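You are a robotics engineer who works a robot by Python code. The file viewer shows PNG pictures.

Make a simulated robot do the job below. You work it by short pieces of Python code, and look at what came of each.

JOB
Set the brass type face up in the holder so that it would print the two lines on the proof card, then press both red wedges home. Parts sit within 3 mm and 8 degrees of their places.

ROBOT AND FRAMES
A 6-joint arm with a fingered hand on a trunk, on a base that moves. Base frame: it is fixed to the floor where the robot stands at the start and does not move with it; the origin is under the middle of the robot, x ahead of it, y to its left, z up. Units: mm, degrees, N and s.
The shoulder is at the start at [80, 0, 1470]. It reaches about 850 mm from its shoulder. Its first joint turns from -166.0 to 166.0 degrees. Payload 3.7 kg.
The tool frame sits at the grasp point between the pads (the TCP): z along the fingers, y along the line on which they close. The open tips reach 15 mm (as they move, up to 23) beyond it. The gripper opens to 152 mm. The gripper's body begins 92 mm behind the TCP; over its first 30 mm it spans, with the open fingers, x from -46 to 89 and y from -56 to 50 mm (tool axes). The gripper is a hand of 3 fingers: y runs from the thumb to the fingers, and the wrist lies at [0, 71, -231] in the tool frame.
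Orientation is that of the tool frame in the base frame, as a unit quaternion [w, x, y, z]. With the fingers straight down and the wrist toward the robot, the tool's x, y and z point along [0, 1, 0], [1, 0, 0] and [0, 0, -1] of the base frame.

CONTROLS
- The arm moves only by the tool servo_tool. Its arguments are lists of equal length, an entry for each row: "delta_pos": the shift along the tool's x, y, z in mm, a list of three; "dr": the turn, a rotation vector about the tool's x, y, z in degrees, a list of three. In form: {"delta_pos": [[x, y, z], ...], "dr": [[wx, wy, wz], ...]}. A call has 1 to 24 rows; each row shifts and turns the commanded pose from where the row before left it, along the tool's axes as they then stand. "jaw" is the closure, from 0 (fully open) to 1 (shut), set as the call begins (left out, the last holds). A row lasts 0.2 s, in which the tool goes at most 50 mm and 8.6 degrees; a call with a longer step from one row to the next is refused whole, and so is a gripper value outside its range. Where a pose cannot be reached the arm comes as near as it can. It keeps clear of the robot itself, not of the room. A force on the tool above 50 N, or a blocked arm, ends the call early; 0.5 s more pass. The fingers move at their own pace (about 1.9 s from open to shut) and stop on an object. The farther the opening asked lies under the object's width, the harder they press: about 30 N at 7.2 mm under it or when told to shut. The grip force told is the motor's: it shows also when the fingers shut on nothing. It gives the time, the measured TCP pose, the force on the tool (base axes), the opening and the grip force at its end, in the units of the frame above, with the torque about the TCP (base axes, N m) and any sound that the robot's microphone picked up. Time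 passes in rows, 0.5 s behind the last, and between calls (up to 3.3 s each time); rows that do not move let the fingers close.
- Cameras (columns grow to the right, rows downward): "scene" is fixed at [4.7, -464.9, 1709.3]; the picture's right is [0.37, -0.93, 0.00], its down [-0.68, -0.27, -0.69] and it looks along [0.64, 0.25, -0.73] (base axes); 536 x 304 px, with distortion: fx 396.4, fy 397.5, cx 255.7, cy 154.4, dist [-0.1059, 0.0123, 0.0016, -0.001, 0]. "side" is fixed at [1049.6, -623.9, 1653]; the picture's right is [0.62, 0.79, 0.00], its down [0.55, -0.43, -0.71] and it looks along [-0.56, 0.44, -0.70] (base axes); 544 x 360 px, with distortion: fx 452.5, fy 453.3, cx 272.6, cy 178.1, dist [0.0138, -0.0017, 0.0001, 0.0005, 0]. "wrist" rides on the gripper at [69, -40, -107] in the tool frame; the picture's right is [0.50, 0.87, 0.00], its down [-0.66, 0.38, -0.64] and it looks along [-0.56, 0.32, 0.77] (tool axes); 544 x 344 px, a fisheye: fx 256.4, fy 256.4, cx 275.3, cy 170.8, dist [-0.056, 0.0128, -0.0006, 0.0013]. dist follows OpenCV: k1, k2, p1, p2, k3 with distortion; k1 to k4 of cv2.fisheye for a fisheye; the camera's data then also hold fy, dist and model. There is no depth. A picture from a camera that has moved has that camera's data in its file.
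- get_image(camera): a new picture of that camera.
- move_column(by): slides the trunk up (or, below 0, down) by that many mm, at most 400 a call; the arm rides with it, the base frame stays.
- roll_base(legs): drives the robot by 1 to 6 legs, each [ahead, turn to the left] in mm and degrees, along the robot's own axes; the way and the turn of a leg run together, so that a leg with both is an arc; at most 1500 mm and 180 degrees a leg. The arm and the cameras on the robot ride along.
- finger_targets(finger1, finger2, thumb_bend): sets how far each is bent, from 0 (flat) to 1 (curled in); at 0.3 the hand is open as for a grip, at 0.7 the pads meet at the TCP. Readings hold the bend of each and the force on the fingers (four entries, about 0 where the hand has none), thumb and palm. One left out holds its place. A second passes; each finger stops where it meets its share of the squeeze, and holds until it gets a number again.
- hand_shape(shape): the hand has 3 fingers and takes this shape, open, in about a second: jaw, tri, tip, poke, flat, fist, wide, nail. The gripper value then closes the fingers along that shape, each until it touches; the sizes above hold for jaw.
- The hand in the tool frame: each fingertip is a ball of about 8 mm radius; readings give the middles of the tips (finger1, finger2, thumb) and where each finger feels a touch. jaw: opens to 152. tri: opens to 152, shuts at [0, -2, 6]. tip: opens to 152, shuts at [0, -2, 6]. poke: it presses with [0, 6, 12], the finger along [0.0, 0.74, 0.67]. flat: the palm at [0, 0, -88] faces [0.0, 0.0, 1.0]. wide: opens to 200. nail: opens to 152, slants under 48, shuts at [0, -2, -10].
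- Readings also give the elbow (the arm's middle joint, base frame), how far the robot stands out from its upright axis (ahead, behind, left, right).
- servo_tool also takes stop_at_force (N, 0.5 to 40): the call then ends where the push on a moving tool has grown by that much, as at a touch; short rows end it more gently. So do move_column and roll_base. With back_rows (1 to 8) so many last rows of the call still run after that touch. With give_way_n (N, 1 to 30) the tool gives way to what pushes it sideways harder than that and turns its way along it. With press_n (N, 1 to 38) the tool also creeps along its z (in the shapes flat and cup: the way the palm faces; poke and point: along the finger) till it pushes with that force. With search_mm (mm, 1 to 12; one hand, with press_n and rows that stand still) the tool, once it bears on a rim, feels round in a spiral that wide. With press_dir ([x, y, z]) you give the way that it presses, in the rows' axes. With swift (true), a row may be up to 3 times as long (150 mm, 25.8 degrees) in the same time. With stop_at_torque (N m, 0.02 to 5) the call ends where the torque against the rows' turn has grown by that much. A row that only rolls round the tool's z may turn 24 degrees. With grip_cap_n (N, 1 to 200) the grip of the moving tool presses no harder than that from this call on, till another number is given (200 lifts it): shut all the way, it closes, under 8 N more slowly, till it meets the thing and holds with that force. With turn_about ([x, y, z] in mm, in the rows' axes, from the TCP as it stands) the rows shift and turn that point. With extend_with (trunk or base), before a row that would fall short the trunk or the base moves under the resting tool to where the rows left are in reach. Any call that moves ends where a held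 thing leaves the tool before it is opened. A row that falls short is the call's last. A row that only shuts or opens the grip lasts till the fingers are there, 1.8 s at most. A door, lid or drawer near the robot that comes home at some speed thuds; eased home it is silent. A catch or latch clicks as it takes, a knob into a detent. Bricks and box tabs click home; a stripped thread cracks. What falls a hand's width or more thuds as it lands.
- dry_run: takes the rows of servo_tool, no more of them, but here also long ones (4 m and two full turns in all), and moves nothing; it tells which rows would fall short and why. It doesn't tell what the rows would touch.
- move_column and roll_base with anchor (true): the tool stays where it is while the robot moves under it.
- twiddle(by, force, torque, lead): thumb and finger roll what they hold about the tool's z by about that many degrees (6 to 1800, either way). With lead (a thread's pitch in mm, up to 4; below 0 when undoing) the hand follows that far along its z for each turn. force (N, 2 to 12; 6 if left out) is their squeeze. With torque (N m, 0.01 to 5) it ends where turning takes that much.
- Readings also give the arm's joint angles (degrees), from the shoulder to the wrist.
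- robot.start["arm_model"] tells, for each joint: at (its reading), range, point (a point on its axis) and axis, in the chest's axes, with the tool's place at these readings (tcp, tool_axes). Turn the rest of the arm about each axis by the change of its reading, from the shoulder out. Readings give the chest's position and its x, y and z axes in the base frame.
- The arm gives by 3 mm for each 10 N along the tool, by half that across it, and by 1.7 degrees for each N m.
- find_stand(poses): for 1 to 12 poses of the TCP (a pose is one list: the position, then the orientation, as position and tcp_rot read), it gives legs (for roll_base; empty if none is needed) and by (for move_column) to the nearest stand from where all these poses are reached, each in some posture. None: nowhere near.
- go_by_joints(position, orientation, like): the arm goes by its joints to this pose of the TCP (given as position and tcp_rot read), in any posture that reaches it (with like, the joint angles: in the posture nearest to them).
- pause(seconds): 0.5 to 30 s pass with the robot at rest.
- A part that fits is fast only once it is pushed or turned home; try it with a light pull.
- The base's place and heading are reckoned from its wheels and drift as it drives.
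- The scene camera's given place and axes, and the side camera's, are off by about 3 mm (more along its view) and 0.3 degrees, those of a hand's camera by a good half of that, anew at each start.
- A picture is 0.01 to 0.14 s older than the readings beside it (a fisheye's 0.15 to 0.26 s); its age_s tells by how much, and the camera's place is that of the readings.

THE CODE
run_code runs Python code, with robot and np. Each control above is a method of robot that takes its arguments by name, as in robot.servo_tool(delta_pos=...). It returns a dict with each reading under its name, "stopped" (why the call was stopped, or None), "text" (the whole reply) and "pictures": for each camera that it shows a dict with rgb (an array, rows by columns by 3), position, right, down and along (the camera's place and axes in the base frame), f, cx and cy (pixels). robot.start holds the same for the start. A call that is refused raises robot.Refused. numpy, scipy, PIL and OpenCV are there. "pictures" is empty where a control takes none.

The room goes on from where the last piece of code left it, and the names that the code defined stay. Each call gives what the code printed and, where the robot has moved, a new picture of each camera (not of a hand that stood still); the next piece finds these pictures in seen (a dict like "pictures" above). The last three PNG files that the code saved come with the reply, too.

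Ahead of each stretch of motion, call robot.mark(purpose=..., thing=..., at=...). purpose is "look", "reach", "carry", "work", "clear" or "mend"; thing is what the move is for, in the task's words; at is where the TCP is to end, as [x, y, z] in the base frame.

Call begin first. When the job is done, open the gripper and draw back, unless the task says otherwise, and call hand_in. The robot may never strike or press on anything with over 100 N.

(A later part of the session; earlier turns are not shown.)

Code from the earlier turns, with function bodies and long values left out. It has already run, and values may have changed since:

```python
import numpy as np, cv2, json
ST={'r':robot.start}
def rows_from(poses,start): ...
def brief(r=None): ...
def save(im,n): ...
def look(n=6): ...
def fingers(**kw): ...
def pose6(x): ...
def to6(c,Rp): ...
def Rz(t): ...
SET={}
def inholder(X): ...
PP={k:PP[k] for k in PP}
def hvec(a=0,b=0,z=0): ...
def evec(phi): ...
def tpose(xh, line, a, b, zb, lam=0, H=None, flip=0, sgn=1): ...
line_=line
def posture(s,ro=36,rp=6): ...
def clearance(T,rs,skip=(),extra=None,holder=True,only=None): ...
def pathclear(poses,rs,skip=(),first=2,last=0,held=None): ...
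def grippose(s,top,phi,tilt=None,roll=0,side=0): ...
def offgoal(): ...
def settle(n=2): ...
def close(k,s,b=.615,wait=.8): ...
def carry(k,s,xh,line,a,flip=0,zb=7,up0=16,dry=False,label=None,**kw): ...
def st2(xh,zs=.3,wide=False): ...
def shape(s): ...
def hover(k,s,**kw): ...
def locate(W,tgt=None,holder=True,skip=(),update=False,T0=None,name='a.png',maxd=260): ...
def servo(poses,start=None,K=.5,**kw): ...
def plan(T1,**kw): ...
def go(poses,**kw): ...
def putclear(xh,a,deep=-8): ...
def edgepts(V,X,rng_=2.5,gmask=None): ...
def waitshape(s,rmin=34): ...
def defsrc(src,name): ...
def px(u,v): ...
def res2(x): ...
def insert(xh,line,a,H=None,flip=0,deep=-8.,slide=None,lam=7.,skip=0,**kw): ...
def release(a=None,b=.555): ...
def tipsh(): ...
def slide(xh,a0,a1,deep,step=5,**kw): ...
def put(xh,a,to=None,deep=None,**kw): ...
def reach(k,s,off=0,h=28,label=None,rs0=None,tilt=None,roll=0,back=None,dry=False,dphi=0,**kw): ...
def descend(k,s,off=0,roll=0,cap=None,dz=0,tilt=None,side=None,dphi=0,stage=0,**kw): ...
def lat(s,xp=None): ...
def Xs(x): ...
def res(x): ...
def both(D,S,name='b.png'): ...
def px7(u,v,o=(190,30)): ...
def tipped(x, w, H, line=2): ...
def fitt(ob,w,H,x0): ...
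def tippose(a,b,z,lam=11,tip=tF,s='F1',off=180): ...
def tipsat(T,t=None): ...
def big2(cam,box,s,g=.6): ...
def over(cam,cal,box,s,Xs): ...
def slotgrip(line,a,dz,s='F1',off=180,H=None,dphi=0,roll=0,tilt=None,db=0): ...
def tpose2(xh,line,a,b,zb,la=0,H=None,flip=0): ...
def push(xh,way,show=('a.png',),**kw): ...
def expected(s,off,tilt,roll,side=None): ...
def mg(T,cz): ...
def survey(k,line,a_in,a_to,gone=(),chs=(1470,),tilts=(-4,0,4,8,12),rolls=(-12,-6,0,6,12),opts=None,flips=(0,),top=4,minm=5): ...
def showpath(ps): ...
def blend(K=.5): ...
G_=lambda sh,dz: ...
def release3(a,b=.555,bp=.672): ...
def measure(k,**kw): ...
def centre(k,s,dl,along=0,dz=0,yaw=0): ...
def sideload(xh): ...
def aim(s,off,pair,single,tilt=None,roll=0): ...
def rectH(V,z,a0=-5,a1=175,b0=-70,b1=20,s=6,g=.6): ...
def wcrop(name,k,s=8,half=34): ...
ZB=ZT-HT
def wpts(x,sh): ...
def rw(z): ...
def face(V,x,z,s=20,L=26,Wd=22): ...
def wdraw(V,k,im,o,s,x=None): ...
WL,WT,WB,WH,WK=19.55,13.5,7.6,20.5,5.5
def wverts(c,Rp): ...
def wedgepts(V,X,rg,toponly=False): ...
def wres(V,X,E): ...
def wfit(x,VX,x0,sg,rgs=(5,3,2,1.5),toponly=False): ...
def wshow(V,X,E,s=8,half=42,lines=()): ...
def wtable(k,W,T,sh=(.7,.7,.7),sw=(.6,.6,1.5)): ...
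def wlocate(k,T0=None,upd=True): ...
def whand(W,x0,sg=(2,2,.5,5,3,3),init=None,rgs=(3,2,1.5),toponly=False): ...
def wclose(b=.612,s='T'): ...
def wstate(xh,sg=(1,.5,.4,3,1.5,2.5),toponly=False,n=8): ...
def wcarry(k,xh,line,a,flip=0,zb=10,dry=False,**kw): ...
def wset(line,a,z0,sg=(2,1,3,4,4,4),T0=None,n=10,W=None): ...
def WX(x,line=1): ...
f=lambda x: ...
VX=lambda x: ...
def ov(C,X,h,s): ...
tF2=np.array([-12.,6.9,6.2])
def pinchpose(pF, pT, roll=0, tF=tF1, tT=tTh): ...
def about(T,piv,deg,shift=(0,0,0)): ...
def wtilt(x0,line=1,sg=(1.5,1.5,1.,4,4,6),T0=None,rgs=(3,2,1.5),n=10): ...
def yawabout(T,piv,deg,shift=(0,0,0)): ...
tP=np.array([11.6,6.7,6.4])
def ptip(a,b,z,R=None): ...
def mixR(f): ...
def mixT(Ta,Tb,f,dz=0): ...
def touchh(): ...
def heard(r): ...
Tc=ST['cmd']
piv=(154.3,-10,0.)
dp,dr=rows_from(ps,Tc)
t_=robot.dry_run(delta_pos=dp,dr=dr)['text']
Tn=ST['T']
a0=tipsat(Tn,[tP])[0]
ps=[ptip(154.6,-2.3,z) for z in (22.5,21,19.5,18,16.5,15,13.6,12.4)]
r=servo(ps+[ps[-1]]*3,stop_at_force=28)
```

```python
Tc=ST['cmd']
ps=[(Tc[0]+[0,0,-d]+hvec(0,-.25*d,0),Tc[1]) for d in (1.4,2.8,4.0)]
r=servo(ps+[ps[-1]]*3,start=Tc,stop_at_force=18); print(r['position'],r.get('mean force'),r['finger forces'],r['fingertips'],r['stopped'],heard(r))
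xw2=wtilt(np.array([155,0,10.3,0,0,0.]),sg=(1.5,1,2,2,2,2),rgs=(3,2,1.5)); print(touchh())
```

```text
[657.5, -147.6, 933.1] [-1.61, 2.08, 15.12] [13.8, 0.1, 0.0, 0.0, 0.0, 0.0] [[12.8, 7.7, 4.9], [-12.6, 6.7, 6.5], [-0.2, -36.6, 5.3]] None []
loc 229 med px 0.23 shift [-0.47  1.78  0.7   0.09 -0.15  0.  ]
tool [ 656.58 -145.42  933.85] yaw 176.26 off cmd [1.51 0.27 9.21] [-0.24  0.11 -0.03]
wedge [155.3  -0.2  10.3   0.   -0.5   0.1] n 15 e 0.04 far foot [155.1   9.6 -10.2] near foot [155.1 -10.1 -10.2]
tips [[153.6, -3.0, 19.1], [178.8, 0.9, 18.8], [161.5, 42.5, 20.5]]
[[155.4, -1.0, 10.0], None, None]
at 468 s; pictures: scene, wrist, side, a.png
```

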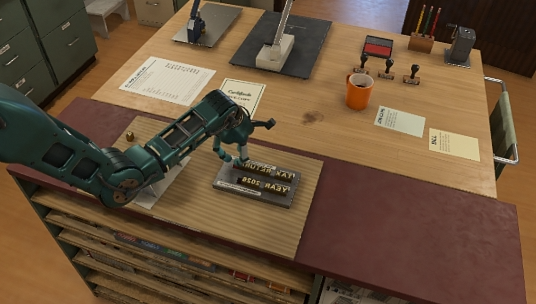

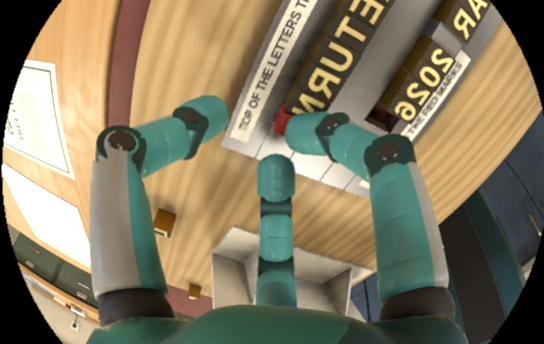

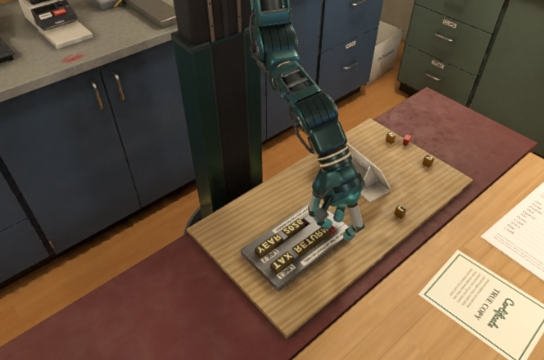

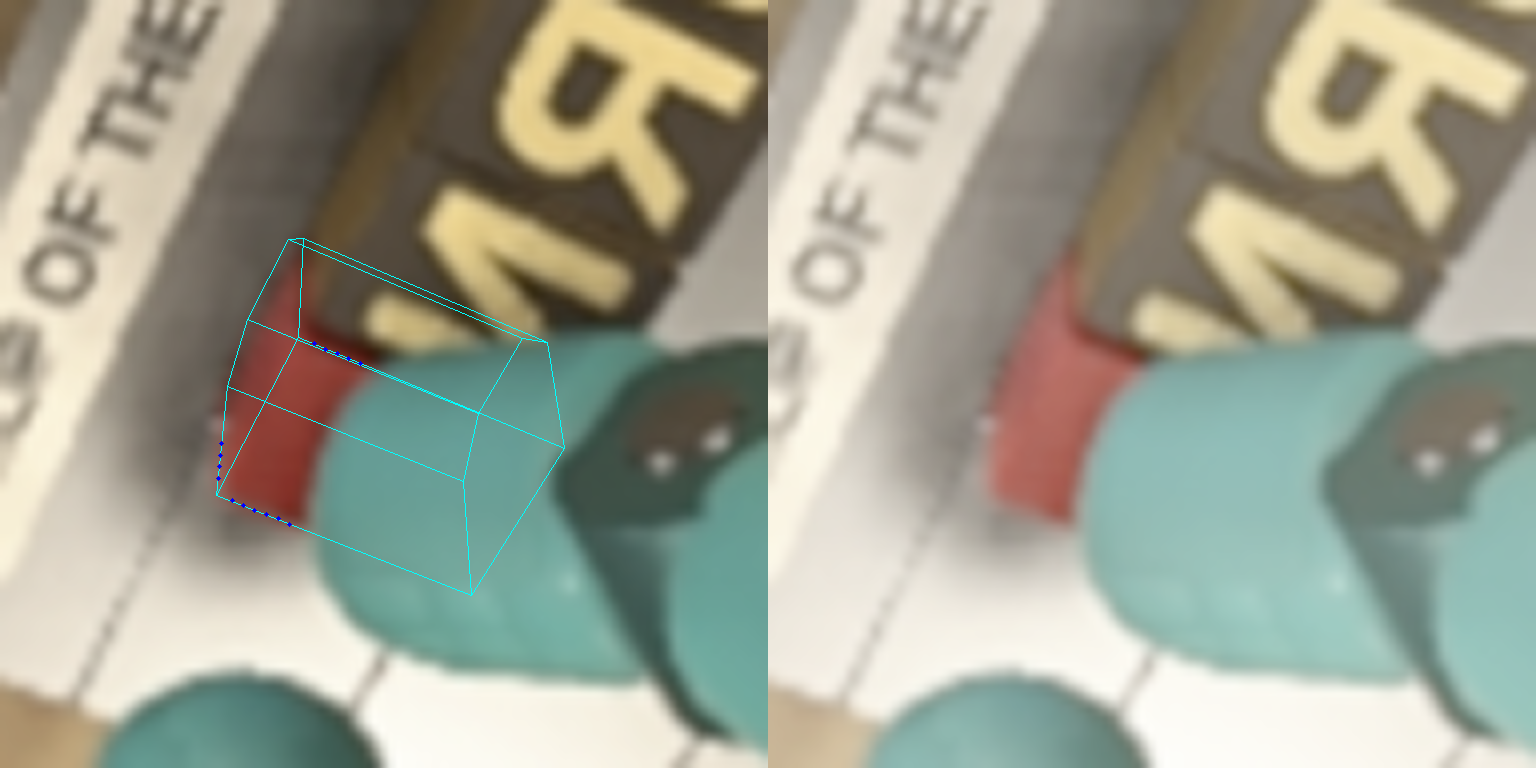

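```python
Tc=ST['cmd']; tT_=np.array([0,-25,6.4]); tFq=np.array([9.3,5.2,6.6])
Tq=pinchpose((155.6,-16.9,10.2),(156.8,15,10.5),5,tF=tFq,tT=tT_); print(mg(Tq,1470),tipsat(Tq,[tFq,tP,tF2,[0,-37,6]]))
up=(Tc[0]+[0,0,14.5],Tc[1]); hi=(Tq[0]+hvec(0,-1,11.5),Tq[1])
ps=[(Tc[0]+[0,0,9],Tc[1]),mixT(up,hi,.08,.5),mixT(up,hi,.6,2),mixT(up,hi,1),(Tq[0]+hvec(0,-.8,5),Tq[1]),(Tq[0]+hvec(0,-.2,1.2),Tq[1]),Tq]
dp,dr=rows_from(ps,Tc); t_=robot.dry_run(delta_pos=dp,dr=dr)['text']; print(t_[:60])
if 'every row' in t_:
    robot.mark(purpose='reach',thing='red wedge',at=Tq[0].round(1).tolist())
    r=servo(ps+[Tq]*3,start=Tc,grip_cap_n=6); print(r['mean force'],r['finger forces'],r['stopped'],heard(r))
    xw2=wtilt(np.array([155,0,10.3,0,0,0.]),sg=(1.5,1,2,3,3,3),rgs=(3,2,1.5),T0=ST['cmd'])
```

```text
(2, 169) [[155.6, -16.9, 10.2], [153.8, -18.9, 10.2], [176.5, -13.1, 12.4], [153.7, 26.3, 10.6]]
every row is in reach
fingertips at the last pose, as now be
[-0.11, 0.06, -0.1] [0.0, 0.0, 0.1, 0.0, 0.1, 0.0] None []
loc 172 med px 0.19 shift [ 0.39 -0.91 -0.64 -0.21  0.03 -0.25]
tool [ 641.69 -149.65  925.85] yaw 167.62 off cmd [ 0.39 -0.91 -0.64] [-0.21  0.03 -0.25]
wedge [155.3  -0.4  10.7  -0.3  -1.5   0.3] n 62 e 0.07 far foot [154.7   9.4  -9.9] near foot [154.8 -10.4  -9.8]
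tips [[153.0, -19.9, 9.3], [176.1, -12.3, 11.5], [152.8, 26.2, 10.7]]
at 470 s; pictures: scene, wrist, side, a.png
```

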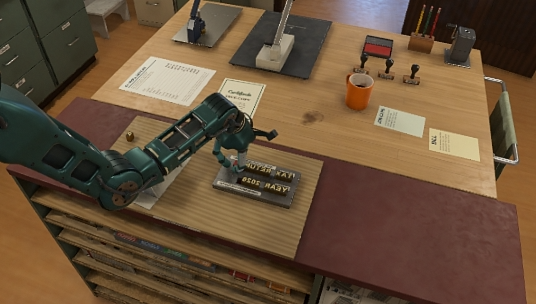

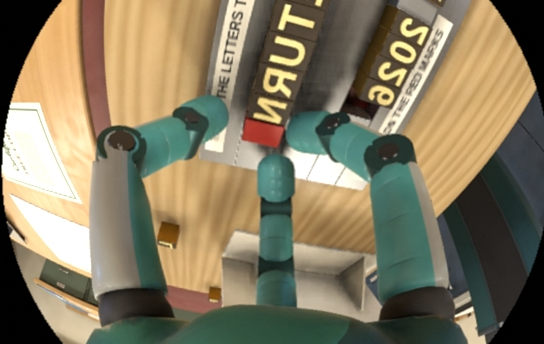

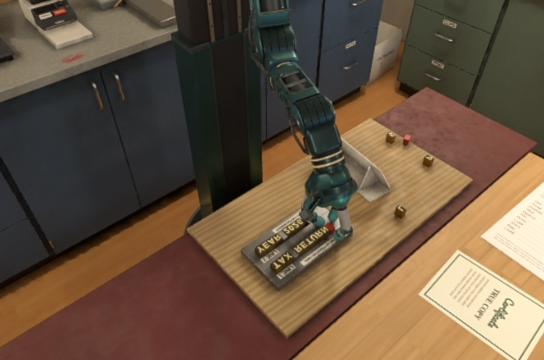

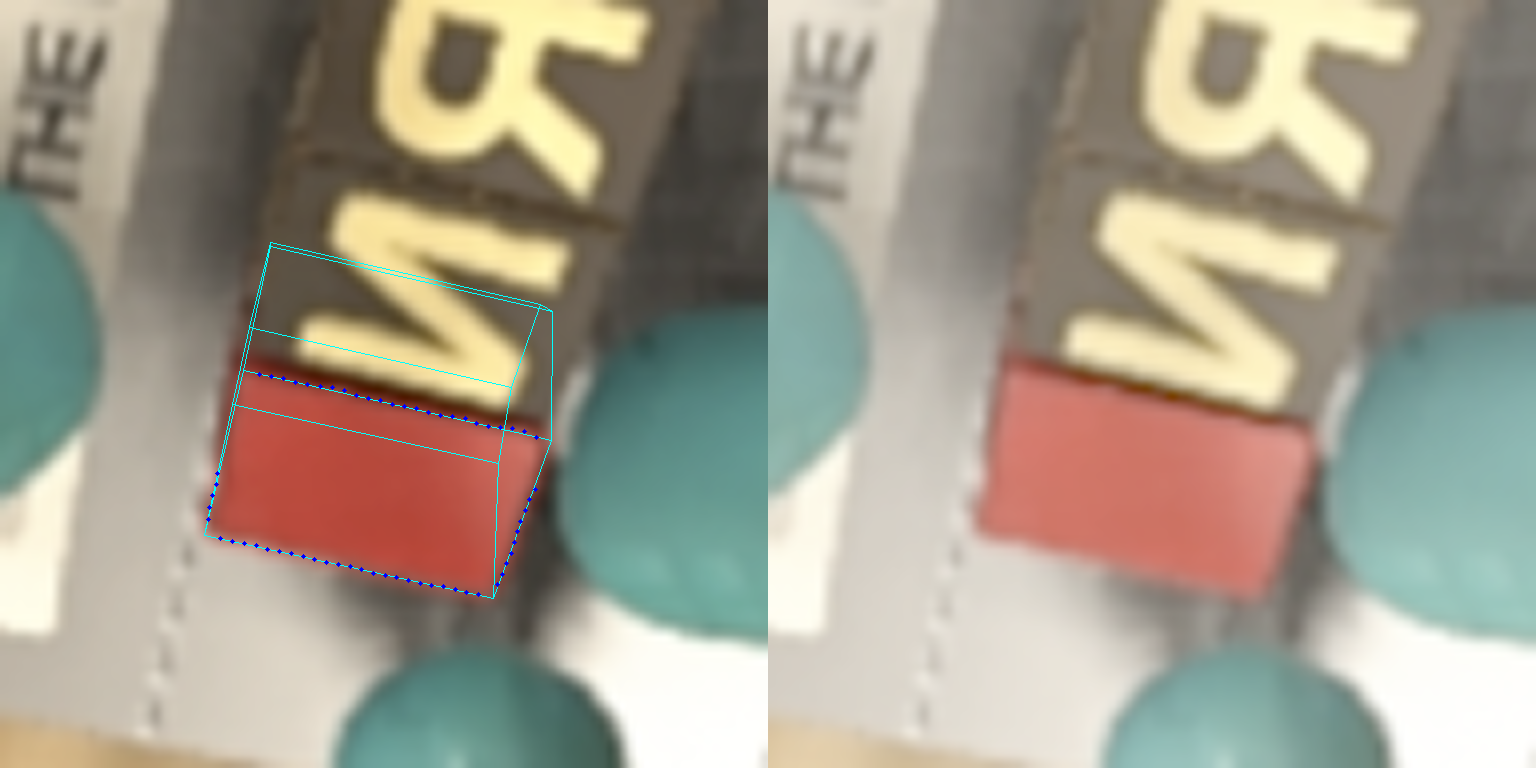

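```python
robot.mark(purpose='work',thing='red wedge',at=(ST['cmd'][0]+[0,0,1.]).round(1).tolist())
r=fingers(finger1=.70,thumb_bend=.612); h1=heard(r); r=robot.pause(seconds=.8); ST['r']=r; print('pinched',r['mean force'],r['finger forces'],touchh(),h1,heard(r))
if not h1 and not heard(r):
    Tc=ST['cmd']; ps=[(Tc[0]+[0,0,d],Tc[1]) for d in (.4,.8,1.1)]
    r=servo(ps+[ps[-1]]*4,start=Tc,stop_at_force=3.5); print('pull',r['position'],r.get('mean force'),r['force'],r['finger forces'],r['stopped'],heard(r))
xw2=wtilt(np.array([155,0,10.6,0,0,0.]),sg=(1.5,1,2,3,3,3),rgs=(4,3,2,1.5),T0=ST['cmd']); print(touchh())
```

```text
pinched [0.73, -0.89, 0.97] [3.4, 0.1, 0.0, 0.0, 4.1, 0.0] [[154.0, -10.4, 9.1], None, [155.4, 7.6, 8.9]] [] []
pull [641.8, -150.9, 927.4] [0.83, -0.01, 0.59] [0.5, 0.2, 0.7] [3.7, 0.1, 0.0, 0.1, 4.5, 0.0] None ['heard: pop']
loc 165 med px 0.20 shift [-0.11 -1.26 -0.1  -0.16 -0.04 -0.29]
tool [ 641.19 -150.01  927.48] yaw 167.58 off cmd [-0.11 -1.26 -0.1 ] [-0.16 -0.04 -0.29]
wedge [155.7  -0.9  11.8   1.4  -1.3  -0.4] n 44 e 0.12 far foot [155.5   9.1  -8.6] near foot [155.  -10.7  -8.8]
tips [[154.7, -18.3, 11.2], [175.8, -12.8, 13.1], [155.2, 14.1, 11.7]]
[[153.9, -10.9, 10.4], None, [154.7, 8.3, 11.0]]
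at 473 s; pictures: scene, wrist, side, a.png
```

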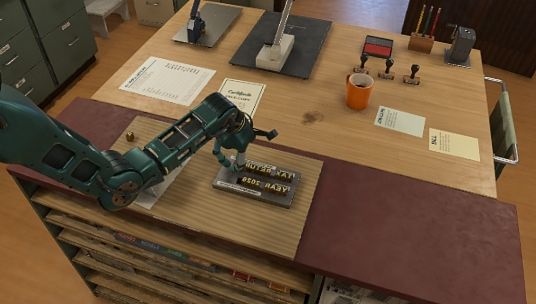

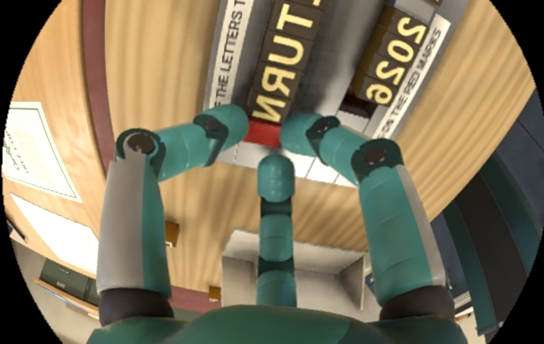

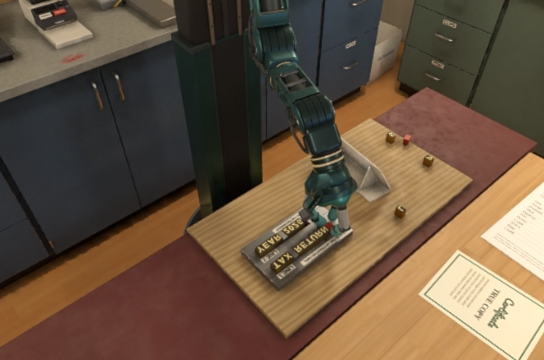

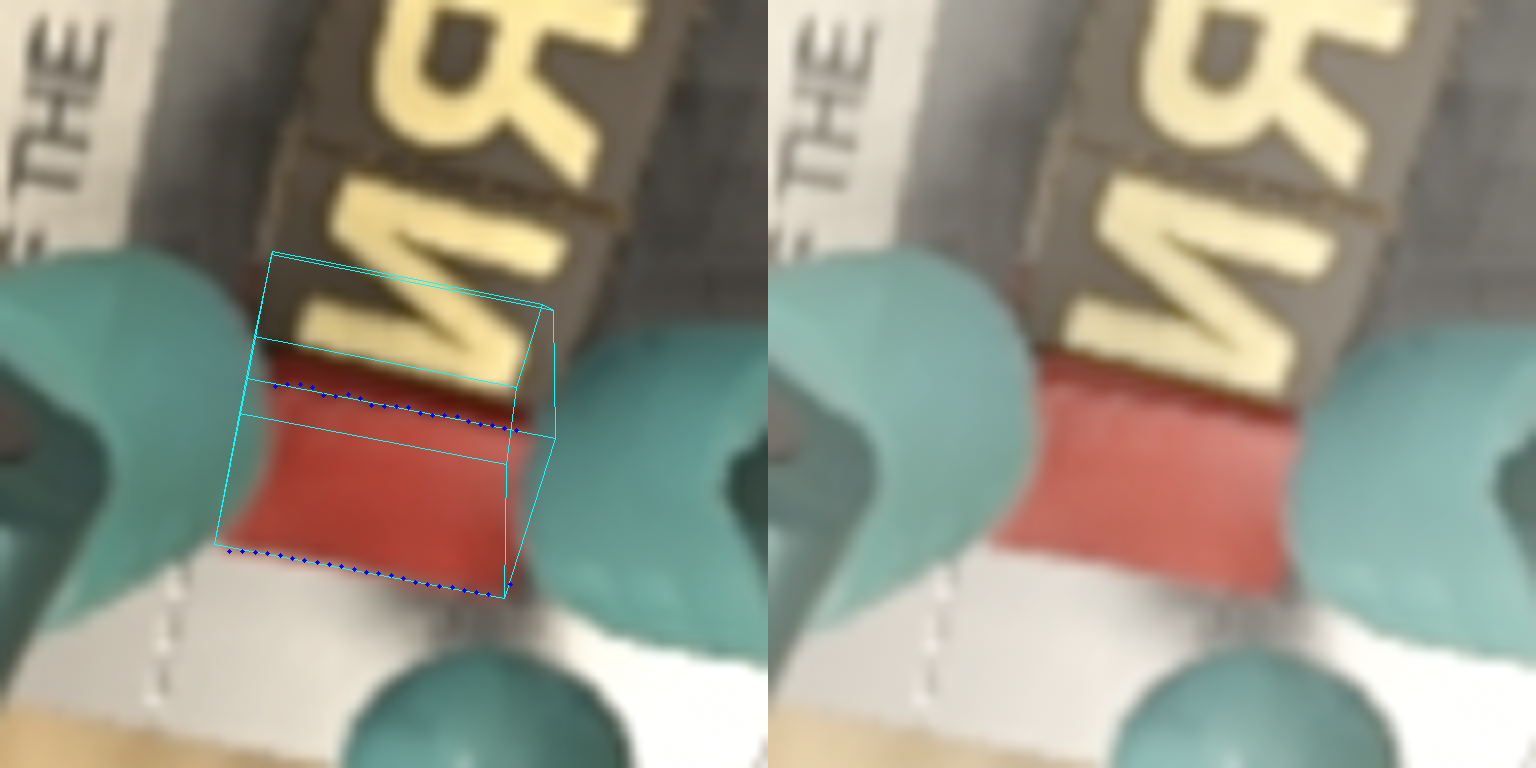

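```python
Tc=ST['cmd']
ps=[(Tc[0]+hvec(da,db,dz),Tc[1]) for da,db,dz in ((-.2,.2,2.2),(-.5,.4,4.6),(-.6,.4,6.4),(-.6,.4,6.4),(-.6,.4,4.6),(-.6,.4,2.6),(-.6,.4,1.2))]
robot.mark(purpose='mend',thing='red wedge',at=ps[-1][0].round(1).tolist())
r=servo(ps+[ps[-1]]*3,start=Tc,stop_at_force=6); print(r['position'],r.get('mean force'),r['finger forces'],r['stopped'],heard(r))
xw=wtilt(np.array([155,0,12.7,1,0,0.]),sg=(1.5,1,1.5,4,5,5),rgs=(4,3,2,1.5),T0=ST['cmd'])
if not r['stopped'] and abs(xw[2]-12.7)<2 and abs(xw[3])<4:
    robot.mark(purpose='clear',thing='red wedge',at=(ST['T'][0]+[0,0,14]).round(1).tolist())
    Tn=ST['T']; r=fingers(finger1=.672,thumb_bend=.555); print(r['finger forces'],heard(r))
    a0=tipsat(Tn,[tP])[0]
    ps=[ptip(a0[0],a0[1]-.8,a0[2]+4,mixR(0)),ptip(a0[0]+.3,-19.5,21,mixR(.25)),ptip(152.5,-14,27,mixR(.6)),ptip(154,-6,27.5,mixR(.9)),ptip(154.6,-2.3,26),ptip(154.6,-2.3,24)]
    robot.mark(purpose='reach',thing='red wedge',at=ps[-1][0].round(1).tolist())
    r=servo(ps+[ps[-1]]*2,start=Tn,grip_cap_n=200); print(r['force'],r['finger forces'],r['stopped'],heard(r))
    xw=wtilt(np.array([154.8,0,11.8,0,0,0.]),sg=(1.5,1,2,3,3,3),T0=ST['cmd'],rgs=(3,2,1.5))
```

```text
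[643.7, -152.1, 929.2] [0.28, -0.14, -0.16] [4.0, 0.0, 0.0, 0.0, 4.0, 0.1] None []
loc 162 med px 0.17 shift [-0.04 -0.64  0.62 -0.2  -0.05 -0.29]
tool [ 641.69 -149.96  929.4 ] yaw 167.58 off cmd [-0.04 -0.64  0.62] [-0.2  -0.05 -0.29]
wedge [155.7  -0.7  13.4   1.8  -1.8  -1.4] n 45 e 0.15 far foot [155.4   9.7  -6.9] near foot [154.7 -10.   -7.4]
tips [[153.9, -17.5, 11.8], [175.8, -12.3, 15.0], [155.2, 14.6, 13.6]]
[0.1, 0.0, 0.0, 0.1, 0.0, 0.0] []
[-1.2, 0.3, -0.2] [0.0, 0.0, 0.0, 0.1, 0.0, 0.0] None []
loc 226 med px 0.23 shift [-0.09 -0.75 -1.2   0.11 -0.    0.07]
tool [ 655.98 -146.4   939.05] yaw 176.34 off cmd [-0.09 -0.75 -1.2 ] [ 0.11 -0.    0.07]
wedge [155.1  -0.3  11.4   1.2  -2.4  -0.5] n 18 e 0.10 far foot [154.4   9.8  -9. ] near foot [154.   -9.9  -9.2]
tips [[152.1, -3.2, 23.0], [177.9, 0.2, 24.0], [160.5, 43.0, 25.2]]
at 478 s; pictures: scene, wrist, side, a.png
```

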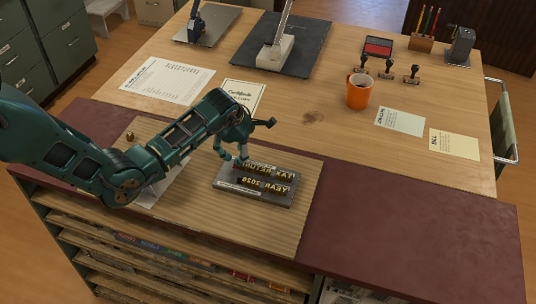

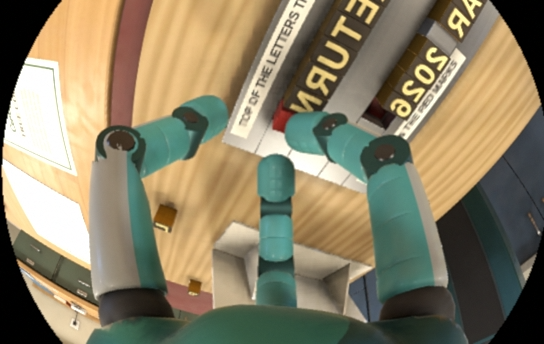

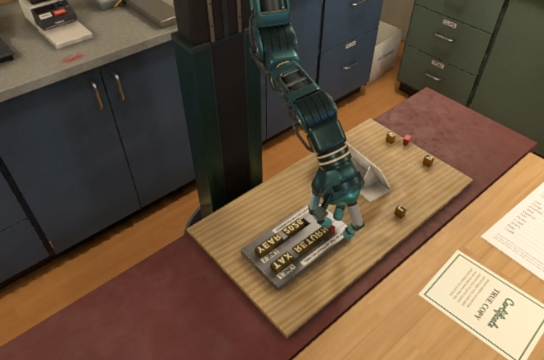

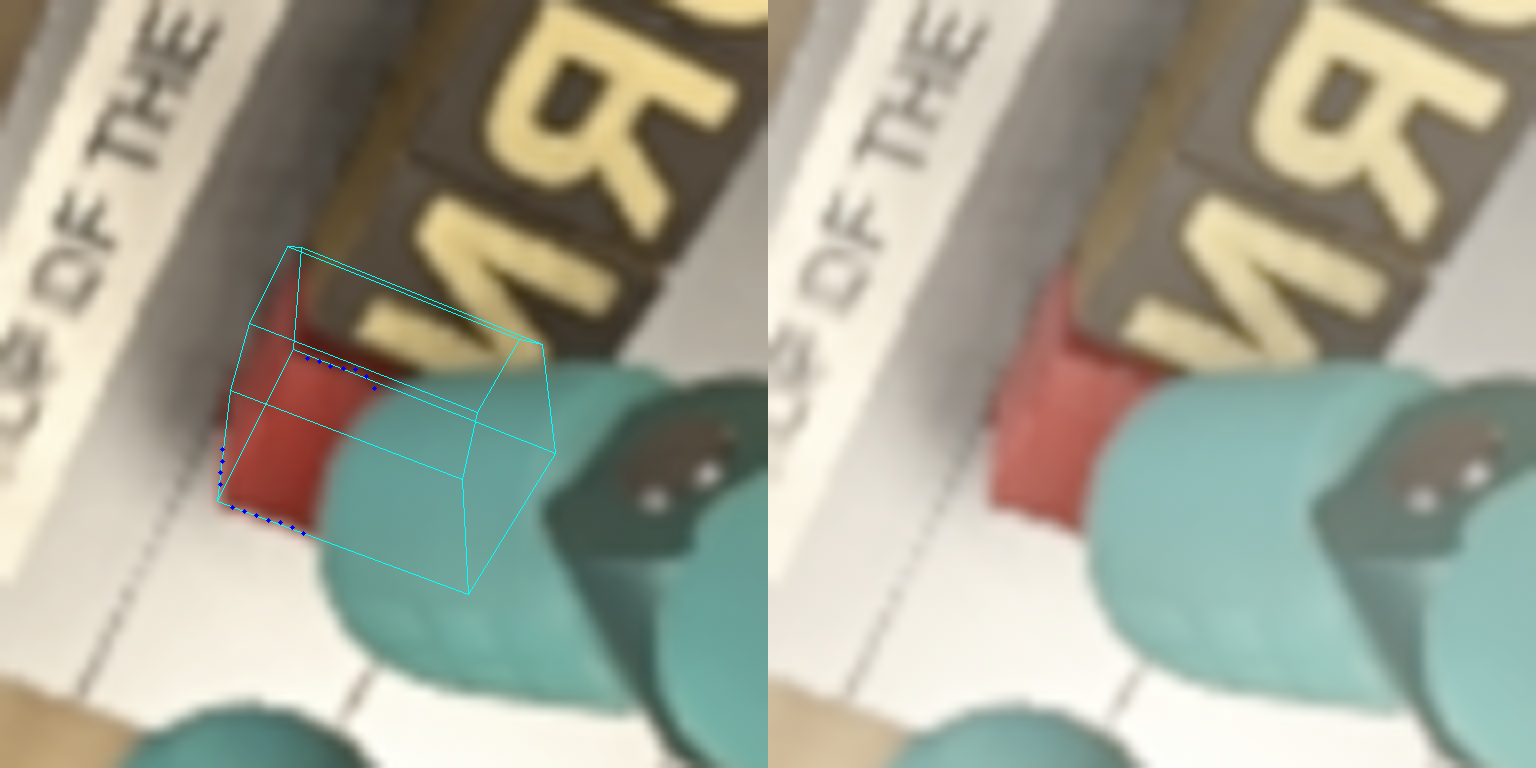

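```python
ps=[ptip(155.2,-2.0,z) for z in (22,20.3,18.6,17,15.3,13.6,12,10.3,8.6,7.2)]
robot.mark(purpose='work',thing='red wedge',at=ptip(155.2,-2,18.7)[0].round(1).tolist())
r=servo(ps+[ps[-1]]*3,stop_at_force=28); print(r['position'],r.get('mean force'),r['force'],r['finger forces'],r['fingertips'],r['stopped'],heard(r))
xw2=wtilt(np.array([155,0,10.4,0,0,0.]),sg=(1.5,1,2,2,2,2),rgs=(3,2,1.5)); print(touchh())
```

```text
[658.1, -146.9, 933.9] [-3.85, 0.15, 18.2] [-3.6, 2.2, 18.6] [18.5, 0.1, 0.0, 0.1, 0.1, 0.0] [[10.7, 6.8, 5.4], [-12.6, 6.7, 6.5], [-0.1, -37.7, 5.9]] None ['heard: snap']
loc 231 med px 0.22 shift [-0.76  0.94  0.39  0.12 -0.23  0.08]
tool [ 656.46 -145.84  933.69] yaw 176.23 off cmd [ 0.12 -0.81 10.25] [-0.26 -0.2  -0.06]
wedge [155.4  -0.1  10.3  -0.1  -0.9   0.3] n 13 e 0.08 far foot [155.1   9.6 -10.3] near foot [155.1 -10.1 -10.2]
tips [[155.2, -1.9, 18.5], [178.4, 0.8, 18.6], [160.9, 43.5, 20.0]]
[[156.4, -0.0, 9.5], None, None]
at 481 s; pictures: scene, wrist, side, a.png
```

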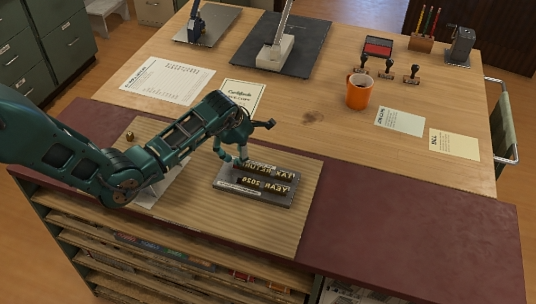

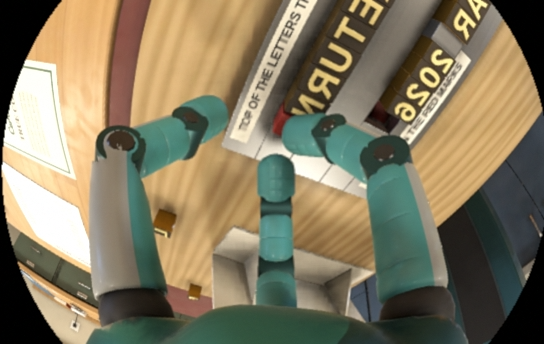

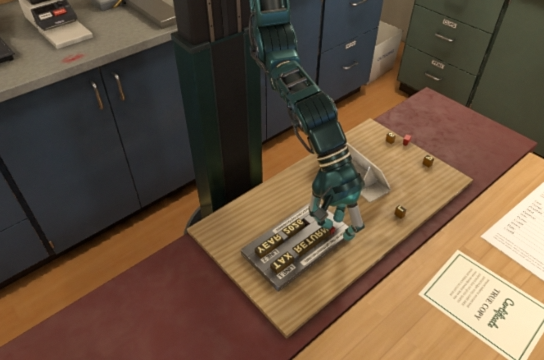

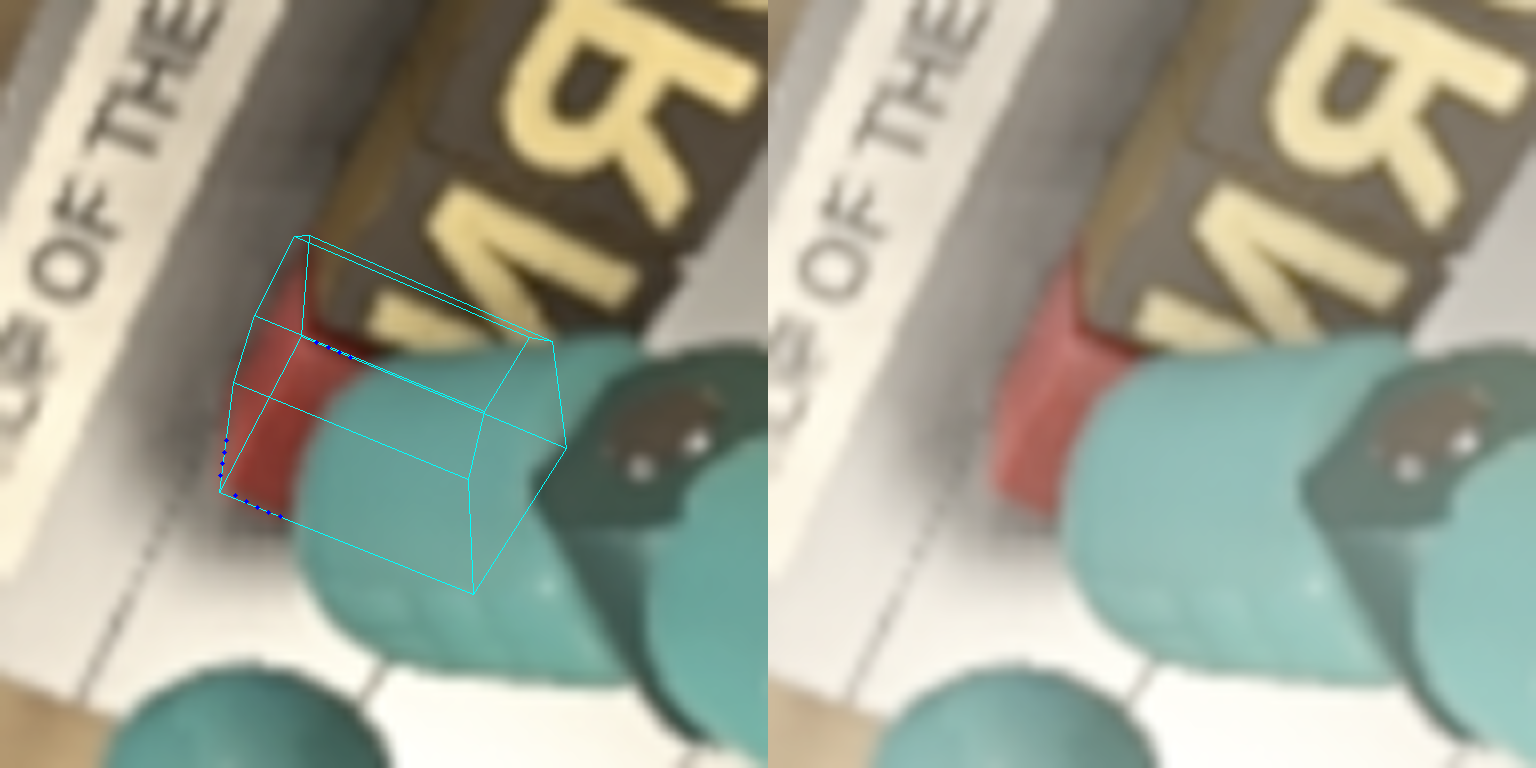

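```python
SET['w2']=(1,155.1)
tFp=np.array([8.4,4.9,6.4]); tTp=np.array([0,-26.,6.5])
def wpinch(k,off=180,gap=1.3,dep=4.6,tilt=0,roll=3,h=0):
    e=evec(PP[k][2]+off); c=np.array([PP[k][0],PP[k][1],ZB+WH-dep+h]); pF=c-e*(9.8+7.6+gap); pT=c+e*15+[0,0,np.tan(np.radians(tilt))*33]
    return pinchpose(inholder(pF[None])[0],inholder(pT[None])[0],roll,tF=tFp,tT=tTp)
rsP={'F1':8,'T':37,'F2':72}
for tl,ro in ((0,3),(-3,3),(3,3),(0,0),(0,6)):
    T=wpinch('w1',tilt=tl,roll=ro); p,R=T; xe=to6(R.T@(np.r_[PP['w1'][:2],ZB+WH]-p),R.T@Rz(PP['w1'][2]+180))
    print(tl,ro,mg(T,1470),mg((p+[0,0,28],R),1470),clearance(T,rsP,('w1',))[:2],xe.round(1),[mg(tpose(xe,2,129,0,z,l,WH,0),1470) for z,l in((15,2.5),(0,7),(-6,0))],clearance(tpose(xe,2,129,0,-6,0,WH,0),{'F1':8,'T':26,'F2':72},('w1',))[:4])
```

```text
0 3 (26, 107) (22, 111) [(18.8, '5', 'F10'), (40.2, 'P', 'F11')] [  3.3 -13.1   1.9 105.2   0.6   2.9] [(9, 162), (13, 158), (9, 162)] [(0.0, '6', 'T0'), (0.5, 'holder', 'F10'), (8.8, 'Rb', 'T0'), (9.6, 'N', 'T0')]
-3 3 (27, 109) (22, 112) [(18.8, '5', 'F10'), (41.1, 'P', 'F11')] [  3.3 -12.8   0.9 105.3   3.4   2.2] [(7, 164), (11, 160), (7, 164)] [(-1.1, 'holder', 'T0'), (-0.0, '6', 'T0'), (6.9, 'Rb', 'T0'), (8.0, 'N', 'T0')]
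3 3 (26, 106) (21, 110) [(18.8, '5', 'F10'), (39.2, 'P', 'F11')] [  3.3 -13.3   2.8 105.1  -2.2   3.7] [(10, 161), (15, 156), (10, 161)] [(-0.0, '6', 'T0'), (0.5, 'holder', 'F10'), (10.4, 'Rb', 'T0'), (11.1, 'N', 'T0')]
0 0 (28, 106) (23, 109) [(18.8, '5', 'F10'), (42.1, 'P', 'F11')] [  3.5 -13.2   1.9 105.2  -0.2   0. ] [(8, 163), (11, 160), (8, 163)] [(0.0, '6', 'T0'), (0.5, 'holder', 'F10'), (8.9, 'Rb', 'T0'), (9.5, 'N', 'T0')]
0 6 (25, 108) (20, 112) [(18.8, '5', 'F10'), (38.1, 'P', 'F11')] [  3.  -13.    1.9 105.2   1.4   5.8] [(9, 162), (14, 157), (10, 161)] [(0.0, '6', 'T0'), (0.5, 'holder', 'F10'), (8.7, 'Rb', 'T0'), (9.7, 'N', 'T0')]
at 481 s; pictures: none, as the robot has not moved
```

```python
PP['w1'][2]+=180
T1=wpinch('w1',off=0,tilt=1,roll=3,h=28)
Tc=ST['cmd']; Ta=ST['T']; ST['T']=(Ta[0]+[0,0,2],Tc[1])
ps=[ST['T']]+plan(T1,up0=14,zs=995,via=[[635,-50,1026],[585,90,1028]]); ps=ps[:24]
c=pathclear(ps,{'T':37,'F1':14,'F2':14},first=4); showpath(ps[:15])
dp,dr=rows_from(ps,Tc); t_=robot.dry_run(delta_pos=dp,dr=dr)['text']; print(t_[:60],np.linalg.norm(dr,axis=1).max(),np.linalg.norm(dp,axis=1).max())
if c>8 and 'every row' in t_ and np.linalg.norm(dr,axis=1).max()<8.55:
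    robot.mark(purpose='reach',thing='red wedge',at=(T1[0]-[0,0,28]).round(1).tolist())
    r=servo(ps,start=Tc,grip_cap_n=7); brief(); print(heard(r))
    r=fingers(finger1=.7,finger2=.38); ST['r']=robot.pause(seconds=.8); print(ST['r']['fingertips'],heard(r),heard(ST['r']))
    wlocate('w1')
else: ST['T']=Ta
```

```text
rows 15 q min [ -18.   15.    0.   82.   16. -100.  111.] max [ 22.  19.   0. 106.  40. -62. 160.] ik err 0.0 max tilt 3 end [-18.  16.   0.  87.  40. -93. 111.]
path clearance [((14.3, '5', 'F20'), 16)]
[ 656. -146.  936.] [ 0.03  0.05 -1.  ] [ 22.  18.   0.  81.  17. -61. 159.]
[ 656. -146.  942.] [ 0.03  0.05 -1.  ] [ 22.  19.   0.  82.  16. -62. 160.]
[ 655. -139.  978.] [ 0.03  0.05 -1.  ] [ 22.  19.   0.  89.  18. -70. 158.]
[ 648. -109. 1005.] [ 0.02  0.06 -1.  ] [ 20.  18.   0.  96.  21. -78. 156.]
[ 640.  -78. 1015.] [ 0.01  0.06 -1.  ] [ 17.  17.   0. 100.  23. -83. 152.]
[ 631.  -48. 1020.] [-0.    0.05 -1.  ] [ 14.  16.   0. 103.  26. -86. 149.]
[ 623.  -21. 1023.] [-0.01  0.05 -1.  ] [ 11.  16.   0. 105.  28. -89. 146.]
[ 615.    6. 1025.] [-0.02  0.05 -1.  ] [  8.  15.   0. 106.  31. -92. 142.]
[ 606.   32. 1025.] [-0.03  0.05 -1.  ] [  5.  15.   0. 106.  33. -95. 139.]
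[ 597.   58. 1024.] [-0.03  0.04 -1.  ] [  2.  15.   0. 106.  35. -97. 136.]
[ 588.   85. 1022.] [-0.04  0.03 -1.  ] [ -2.  15.   0. 106.  37. -98. 132.]
[ 579.  113. 1018.] [-0.05  0.03 -1.  ] [  -6.   15.    0.  105.   38. -100.  129.]
[ 570.  144. 1010.] [-0.05  0.02 -1.  ] [ -11.   15.    0.  102.   39. -100.  126.]
[560. 176. 991.] [-0.05  0.01 -1.  ] [-16.  16.   0.  97.  39. -98. 121.]
[556. 192. 951.] [-0.06  0.   -1.  ] [-18.  16.   0.  88.  40. -94. 112.]
every row is in reach
fingertips at the last pose, as now be 7.926791595595282 42.97329630130787
t 485.4 pos [555.6, 189.8, 944.8] yaw -86.0 z [-0.07 -0.   -1.  ] F [-0.1, 0.0, -0.7] w 30.5 ff 0.0 stop None
   q [-17.9, 16.0, 0.0, 86.7, 39.8, -93.6, 111.2] tips [[12.3, 6.6, 6.2], [-12.6, 6.7, 6.5], [-0.1, -37.7, 5.9]] bend [0.67, 0.67, 0.55] [0.0, 0.0, 0.1, 0.0, 0.0, 0.0]
[]
[[7.1, 3.4, 6.0], [-34.3, 19.2, 9.8], [-0.1, -37.7, 5.9]] [] []
shift [ 0.06 -0.31  0.07 -0.01 -0.    0.01] holder pts 0
refs ['5']
w1 [557.77 205.73 109.58] hand shift [ 0.31  0.08  0.57  0.02 -0.05 -0.01] n 84 e 0.14
tool [555.37 189.89 945.54] yaw -85.97 off cmd [-0.28 -2.49  1.4 ] [-0.12  0.53  0.03]
in tool [  5.57 -15.5   31.46 105.53  -0.24   3.74]
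at 487 s; pictures: scene, wrist, side, a.png
```

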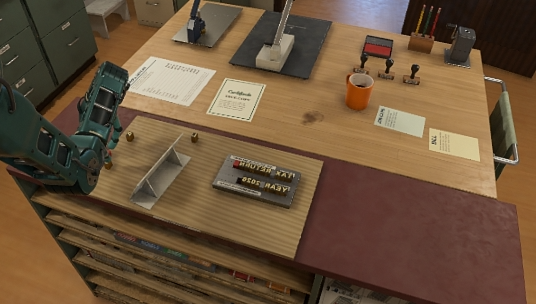

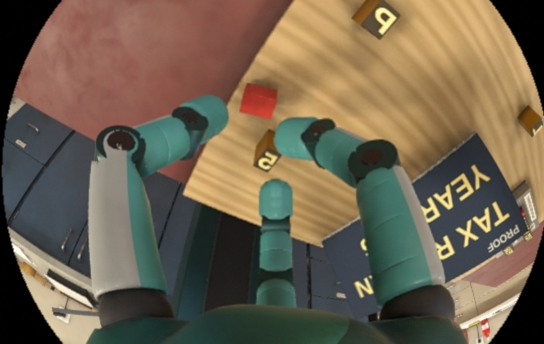

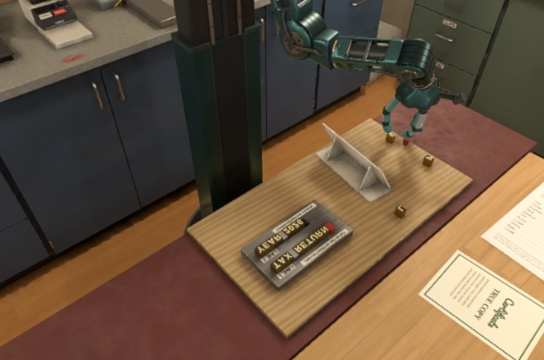

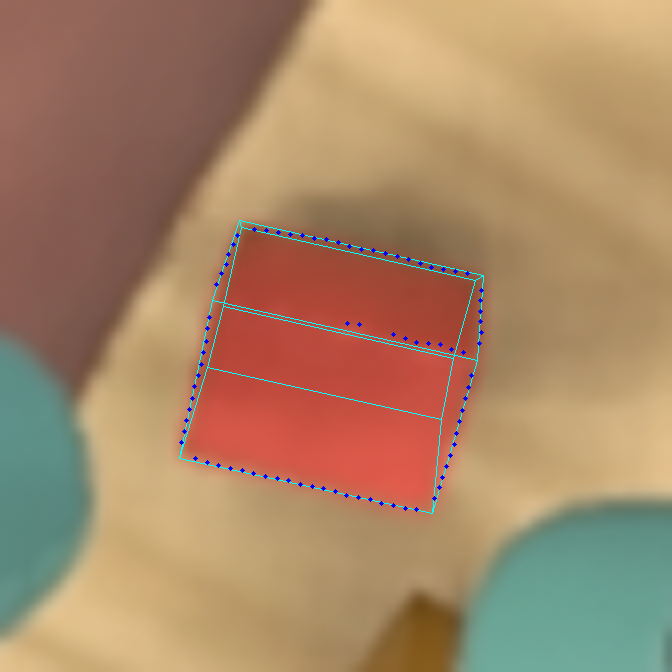

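```python
for _ in range(8):
    t=ST['r']['fingertips'][1]
    if np.hypot(*t[:2])>66: break
    ST['r']=robot.pause(seconds=.7); print(ST['r']['fingertips'],ST['r']['bend'])
t=ST['r']['fingertips'][1]
Tg=wpinch('w1',off=0,tilt=1,roll=3,gap=1.6); print(clearance(Tg,{'F1':8,'T':37,'F2':np.hypot(*t[:2])},('w1',))[:2])
if np.hypot(*t[:2])>64:
    e=evec(PP['w1'][2]); pg,Rg=Tg; p,R=ST['T']; ST['goal']=Tg; ST['e']=e; mid=pg+[0,0,14]-e*1.2
    r=servo(line_(p,R,mid,Rg,[.45,1])+[(pg+[0,0,5]-e*1.,Rg),(pg+[0,0,1.4]-e*.5,Rg)]+[(pg,Rg)]*4,grip_cap_n=8); brief()
    wlocate('w1',T0=ST['cmd']); offgoal(); L=lat('T')
```

```text
[[7.1, 3.4, 6.0], [-42.0, 24.0, 9.5], [-0.1, -37.7, 5.9]] [0.7, 0.48, 0.55]
[[7.1, 3.4, 6.0], [-50.0, 29.2, 8.7], [-0.1, -37.7, 5.9]] [0.7, 0.44, 0.55]
[[7.1, 3.4, 6.0], [-58.2, 33.0, 6.8], [-0.1, -37.7, 5.9]] [0.7, 0.39, 0.55]
[(16.7, '5', 'F20'), (39.7, 'P', 'F11')]
t 491.2 pos [556.7, 192.7, 916.7] yaw -85.5 z [-0.06 -0.   -1.  ] F [-0.3, -1.0, 0.2] w 26.5 ff 0.1 stop None
   q [-18.1, 16.0, 0.0, 80.6, 39.8, -88.7, 106.9] tips [[7.1, 3.4, 6.0], [-59.5, 35.0, 6.6], [-0.1, -37.7, 5.9]] bend [0.7, 0.38, 0.55] [0.1, 0.1, 0.1, 0.0, 0.0, 0.0]
shift [ 0.59 -0.34  0.41 -0.01 -0.01  0.02] holder pts 0
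refs ['5']
w1 [557.8  205.72 108.83] hand shift [-0.11  0.02 -0.25 -0.01  0.    0.01] n 100 e 0.10
tool [556.24 191.75 916.3 ] yaw -85.59 off cmd [ 0.48 -0.32  0.16] [-0.02 -0.    0.03]
in tool [  2.77 -13.8    2.37 104.41  -0.31   3.2 ]
hand off its goal: toward single -0.46, across 0.35, up 0.16
tips in the piece frame (along, across, up) [[-17.7, 0.3, -4.0], [-31.7, 72.6, -1.0], [23.9, -3.0, -3.2]] single across -2.99 pair across 36.44
at 491 s; pictures: scene, wrist, side, a.png
```

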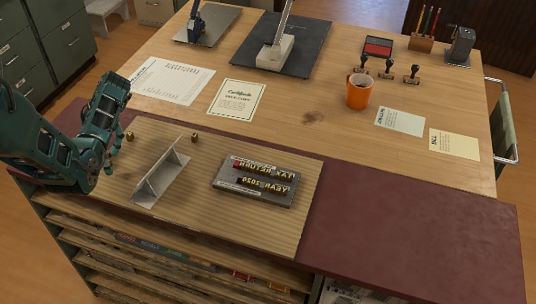

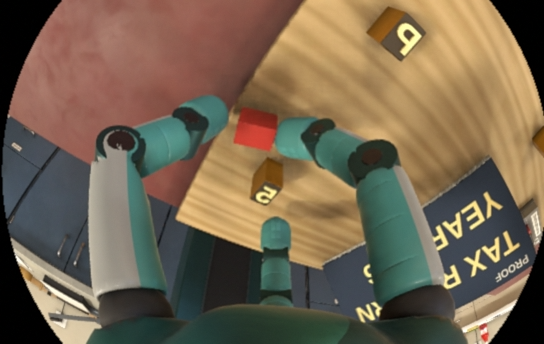

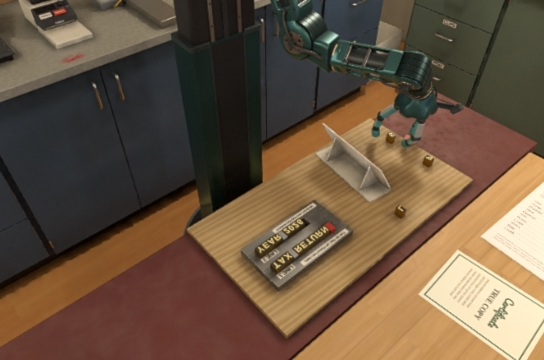

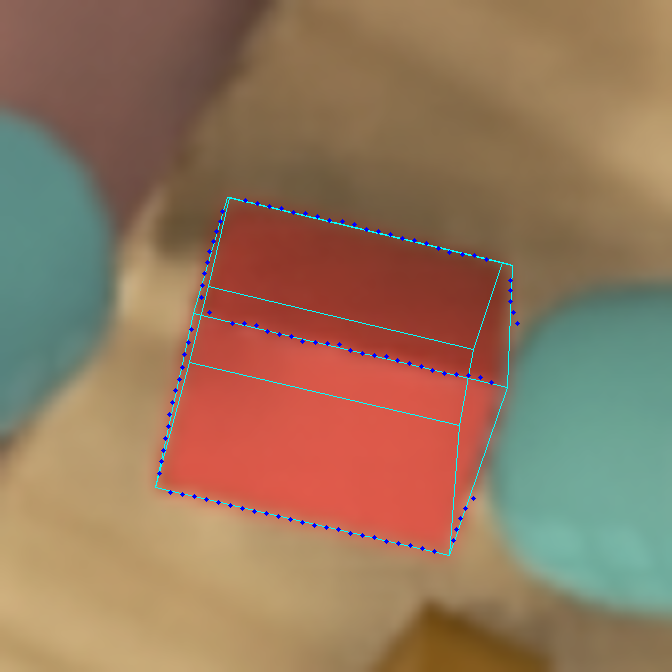

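```python
r=fingers(thumb_bend=.62); r=robot.pause(seconds=1); ST['r']=r
print('forces',r['finger forces'],'tips',r['fingertips'],'touch',r.get('touch'),r['mean force'])
W=look(8); x0=ST['xp'].copy(); c,Rp=pose6(x0); x0[:3]-=Rp[:,0]*1.4
xh,im=whand(W,x0,sg=(1.5,1.5,.4,4,2,2),rgs=(4,3,2,1.5)); save(np.hstack([ST['preim'],im]),'a.png'); lat('T',xh)
c,Rp=pose6(xh); print('touch in wedge',[None if t is None else ((np.array(t)-c)@Rp).round(1).tolist() for t in r['touch']])
posture0=posture
def posture(s,ro=36,rp=6): return {'F1':8,'T':26,'F2':70}
_=wcarry('w1',xh,2,129,zb=16,dry=True,zs=1002,via=[[580,90,1042],[600,-60,1042]])
```

```text
forces [7.4, 0.0, 0.0, 0.1, 7.8, 0.0] tips [[10.1, 5.6, 6.9], [-59.5, 35.0, 6.6], [0.0, -25.5, 5.5]] touch [[8.2, 0.7, 7.0], None, [1.9, -18.6, 7.7]] [-0.23, 0.12, 1.49]
in hand [  3.9   -9.21   2.23 113.35   1.82   1.81] n 71 e 0.14
tips in the piece frame (along, across, up) [[-16.1, 0.4, -4.4], [-15.5, 75.8, -1.0], [16.4, -2.7, -3.7]] single across -2.74 pair across 38.10
touch in wedge [[-10.9, 0.2, -4.6], None, [9.3, -1.7, -5.7]]
rows 18 q min [-18.  11.   0.  82.   7. -99. 108.] max [ 27.  16.   0. 115.  40. -65. 174.] ik err 0.0 max tilt 3 end [ 27.  11.   0.  95.   7. -65. 174.]
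path clearance [((13.4, '6', 'T0'), 18)]
held clearance (np.float64(5.7), '6', 17)
[555. 192. 922.] [-0.06  0.   -1.  ] [-18.  16.   0.  82.  40. -90. 108.]
[555. 191. 954.] [-0.06  0.01 -1.  ] [-18.  15.   0.  90.  39. -93. 114.]
[559. 176. 992.] [-0.06  0.01 -1.  ] [-16.  15.   0.  99.  38. -97. 124.]
[ 564.  152. 1014.] [-0.05  0.02 -1.  ] [-12.  14.   0. 104.  37. -98. 130.]
[ 570.  125. 1026.] [-0.05  0.03 -1.  ] [ -9.  14.   0. 108.  36. -99. 135.]
[ 575.   99. 1032.] [-0.05  0.03 -1.  ] [ -5.  13.   0. 111.  34. -98. 139.]
[ 580.   74. 1036.] [-0.04  0.04 -1.  ] [ -1.  13.   0. 112.  32. -98. 142.]
[ 584.   49. 1039.] [-0.03  0.04 -1.  ] [  2.  12.   0. 114.  30. -96. 146.]
[ 588.   24. 1040.] [-0.03  0.05 -1.  ] [  5.  12.   0. 114.  28. -95. 149.]
[ 591.   -0. 1040.] [-0.02  0.05 -1.  ] [  8.  12.   0. 115.  25. -93. 153.]
[ 593.  -26. 1038.] [-0.01  0.05 -1.  ] [ 11.  11.   0. 115.  23. -92. 156.]
[ 595.  -51. 1035.] [-0.01  0.05 -1.  ] [ 14.  11.   0. 114.  20. -89. 159.]
[ 596.  -78. 1031.] [ 0.    0.05 -1.  ] [ 17.  11.   0. 113.  17. -87. 163.]
[ 597. -107. 1025.] [ 0.01  0.05 -1.  ] [ 20.  12.   0. 111.  14. -85. 166.]
[ 597. -138. 1014.] [ 0.01  0.05 -1.  ] [ 23.  12.   0. 108.  12. -81. 169.]
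[ 597. -169.  990.] [ 0.02  0.04 -1.  ] [ 26.  12.   0. 102.   9. -75. 172.]
[ 597. -177.  955.] [ 0.02  0.04 -1.  ] [ 27.  11.   0.  96.   7. -67. 174.]
[ 597. -177.  948.] [ 0.02  0.04 -1.  ] [ 27.  11.   0.  95.   7. -65. 174.]
[ 597. -177.  948.] [ 0.02  0.04 -1.  ] [ 27.  11.   0.  95.   7. -65. 174.]
[ 597. -177.  948.] [ 0.02  0.04 -1.  ] [ 27.  11.   0.  95.   7. -65. 174.]
[ 597. -177.  948.] [ 0.02  0.04 -1.  ] [ 27.  11.   0.  95.   7. -65. 174.]
would fall short: row 17 (row 17: joint 6 at its end (1 is at the shoulder); short by 11.0 mm and 2.0 degrees; no clear posture reaches the last pose from here; it does with the base 100.0 mm ahead an
at 493 s; pictures: scene, wrist, side, a.png
```

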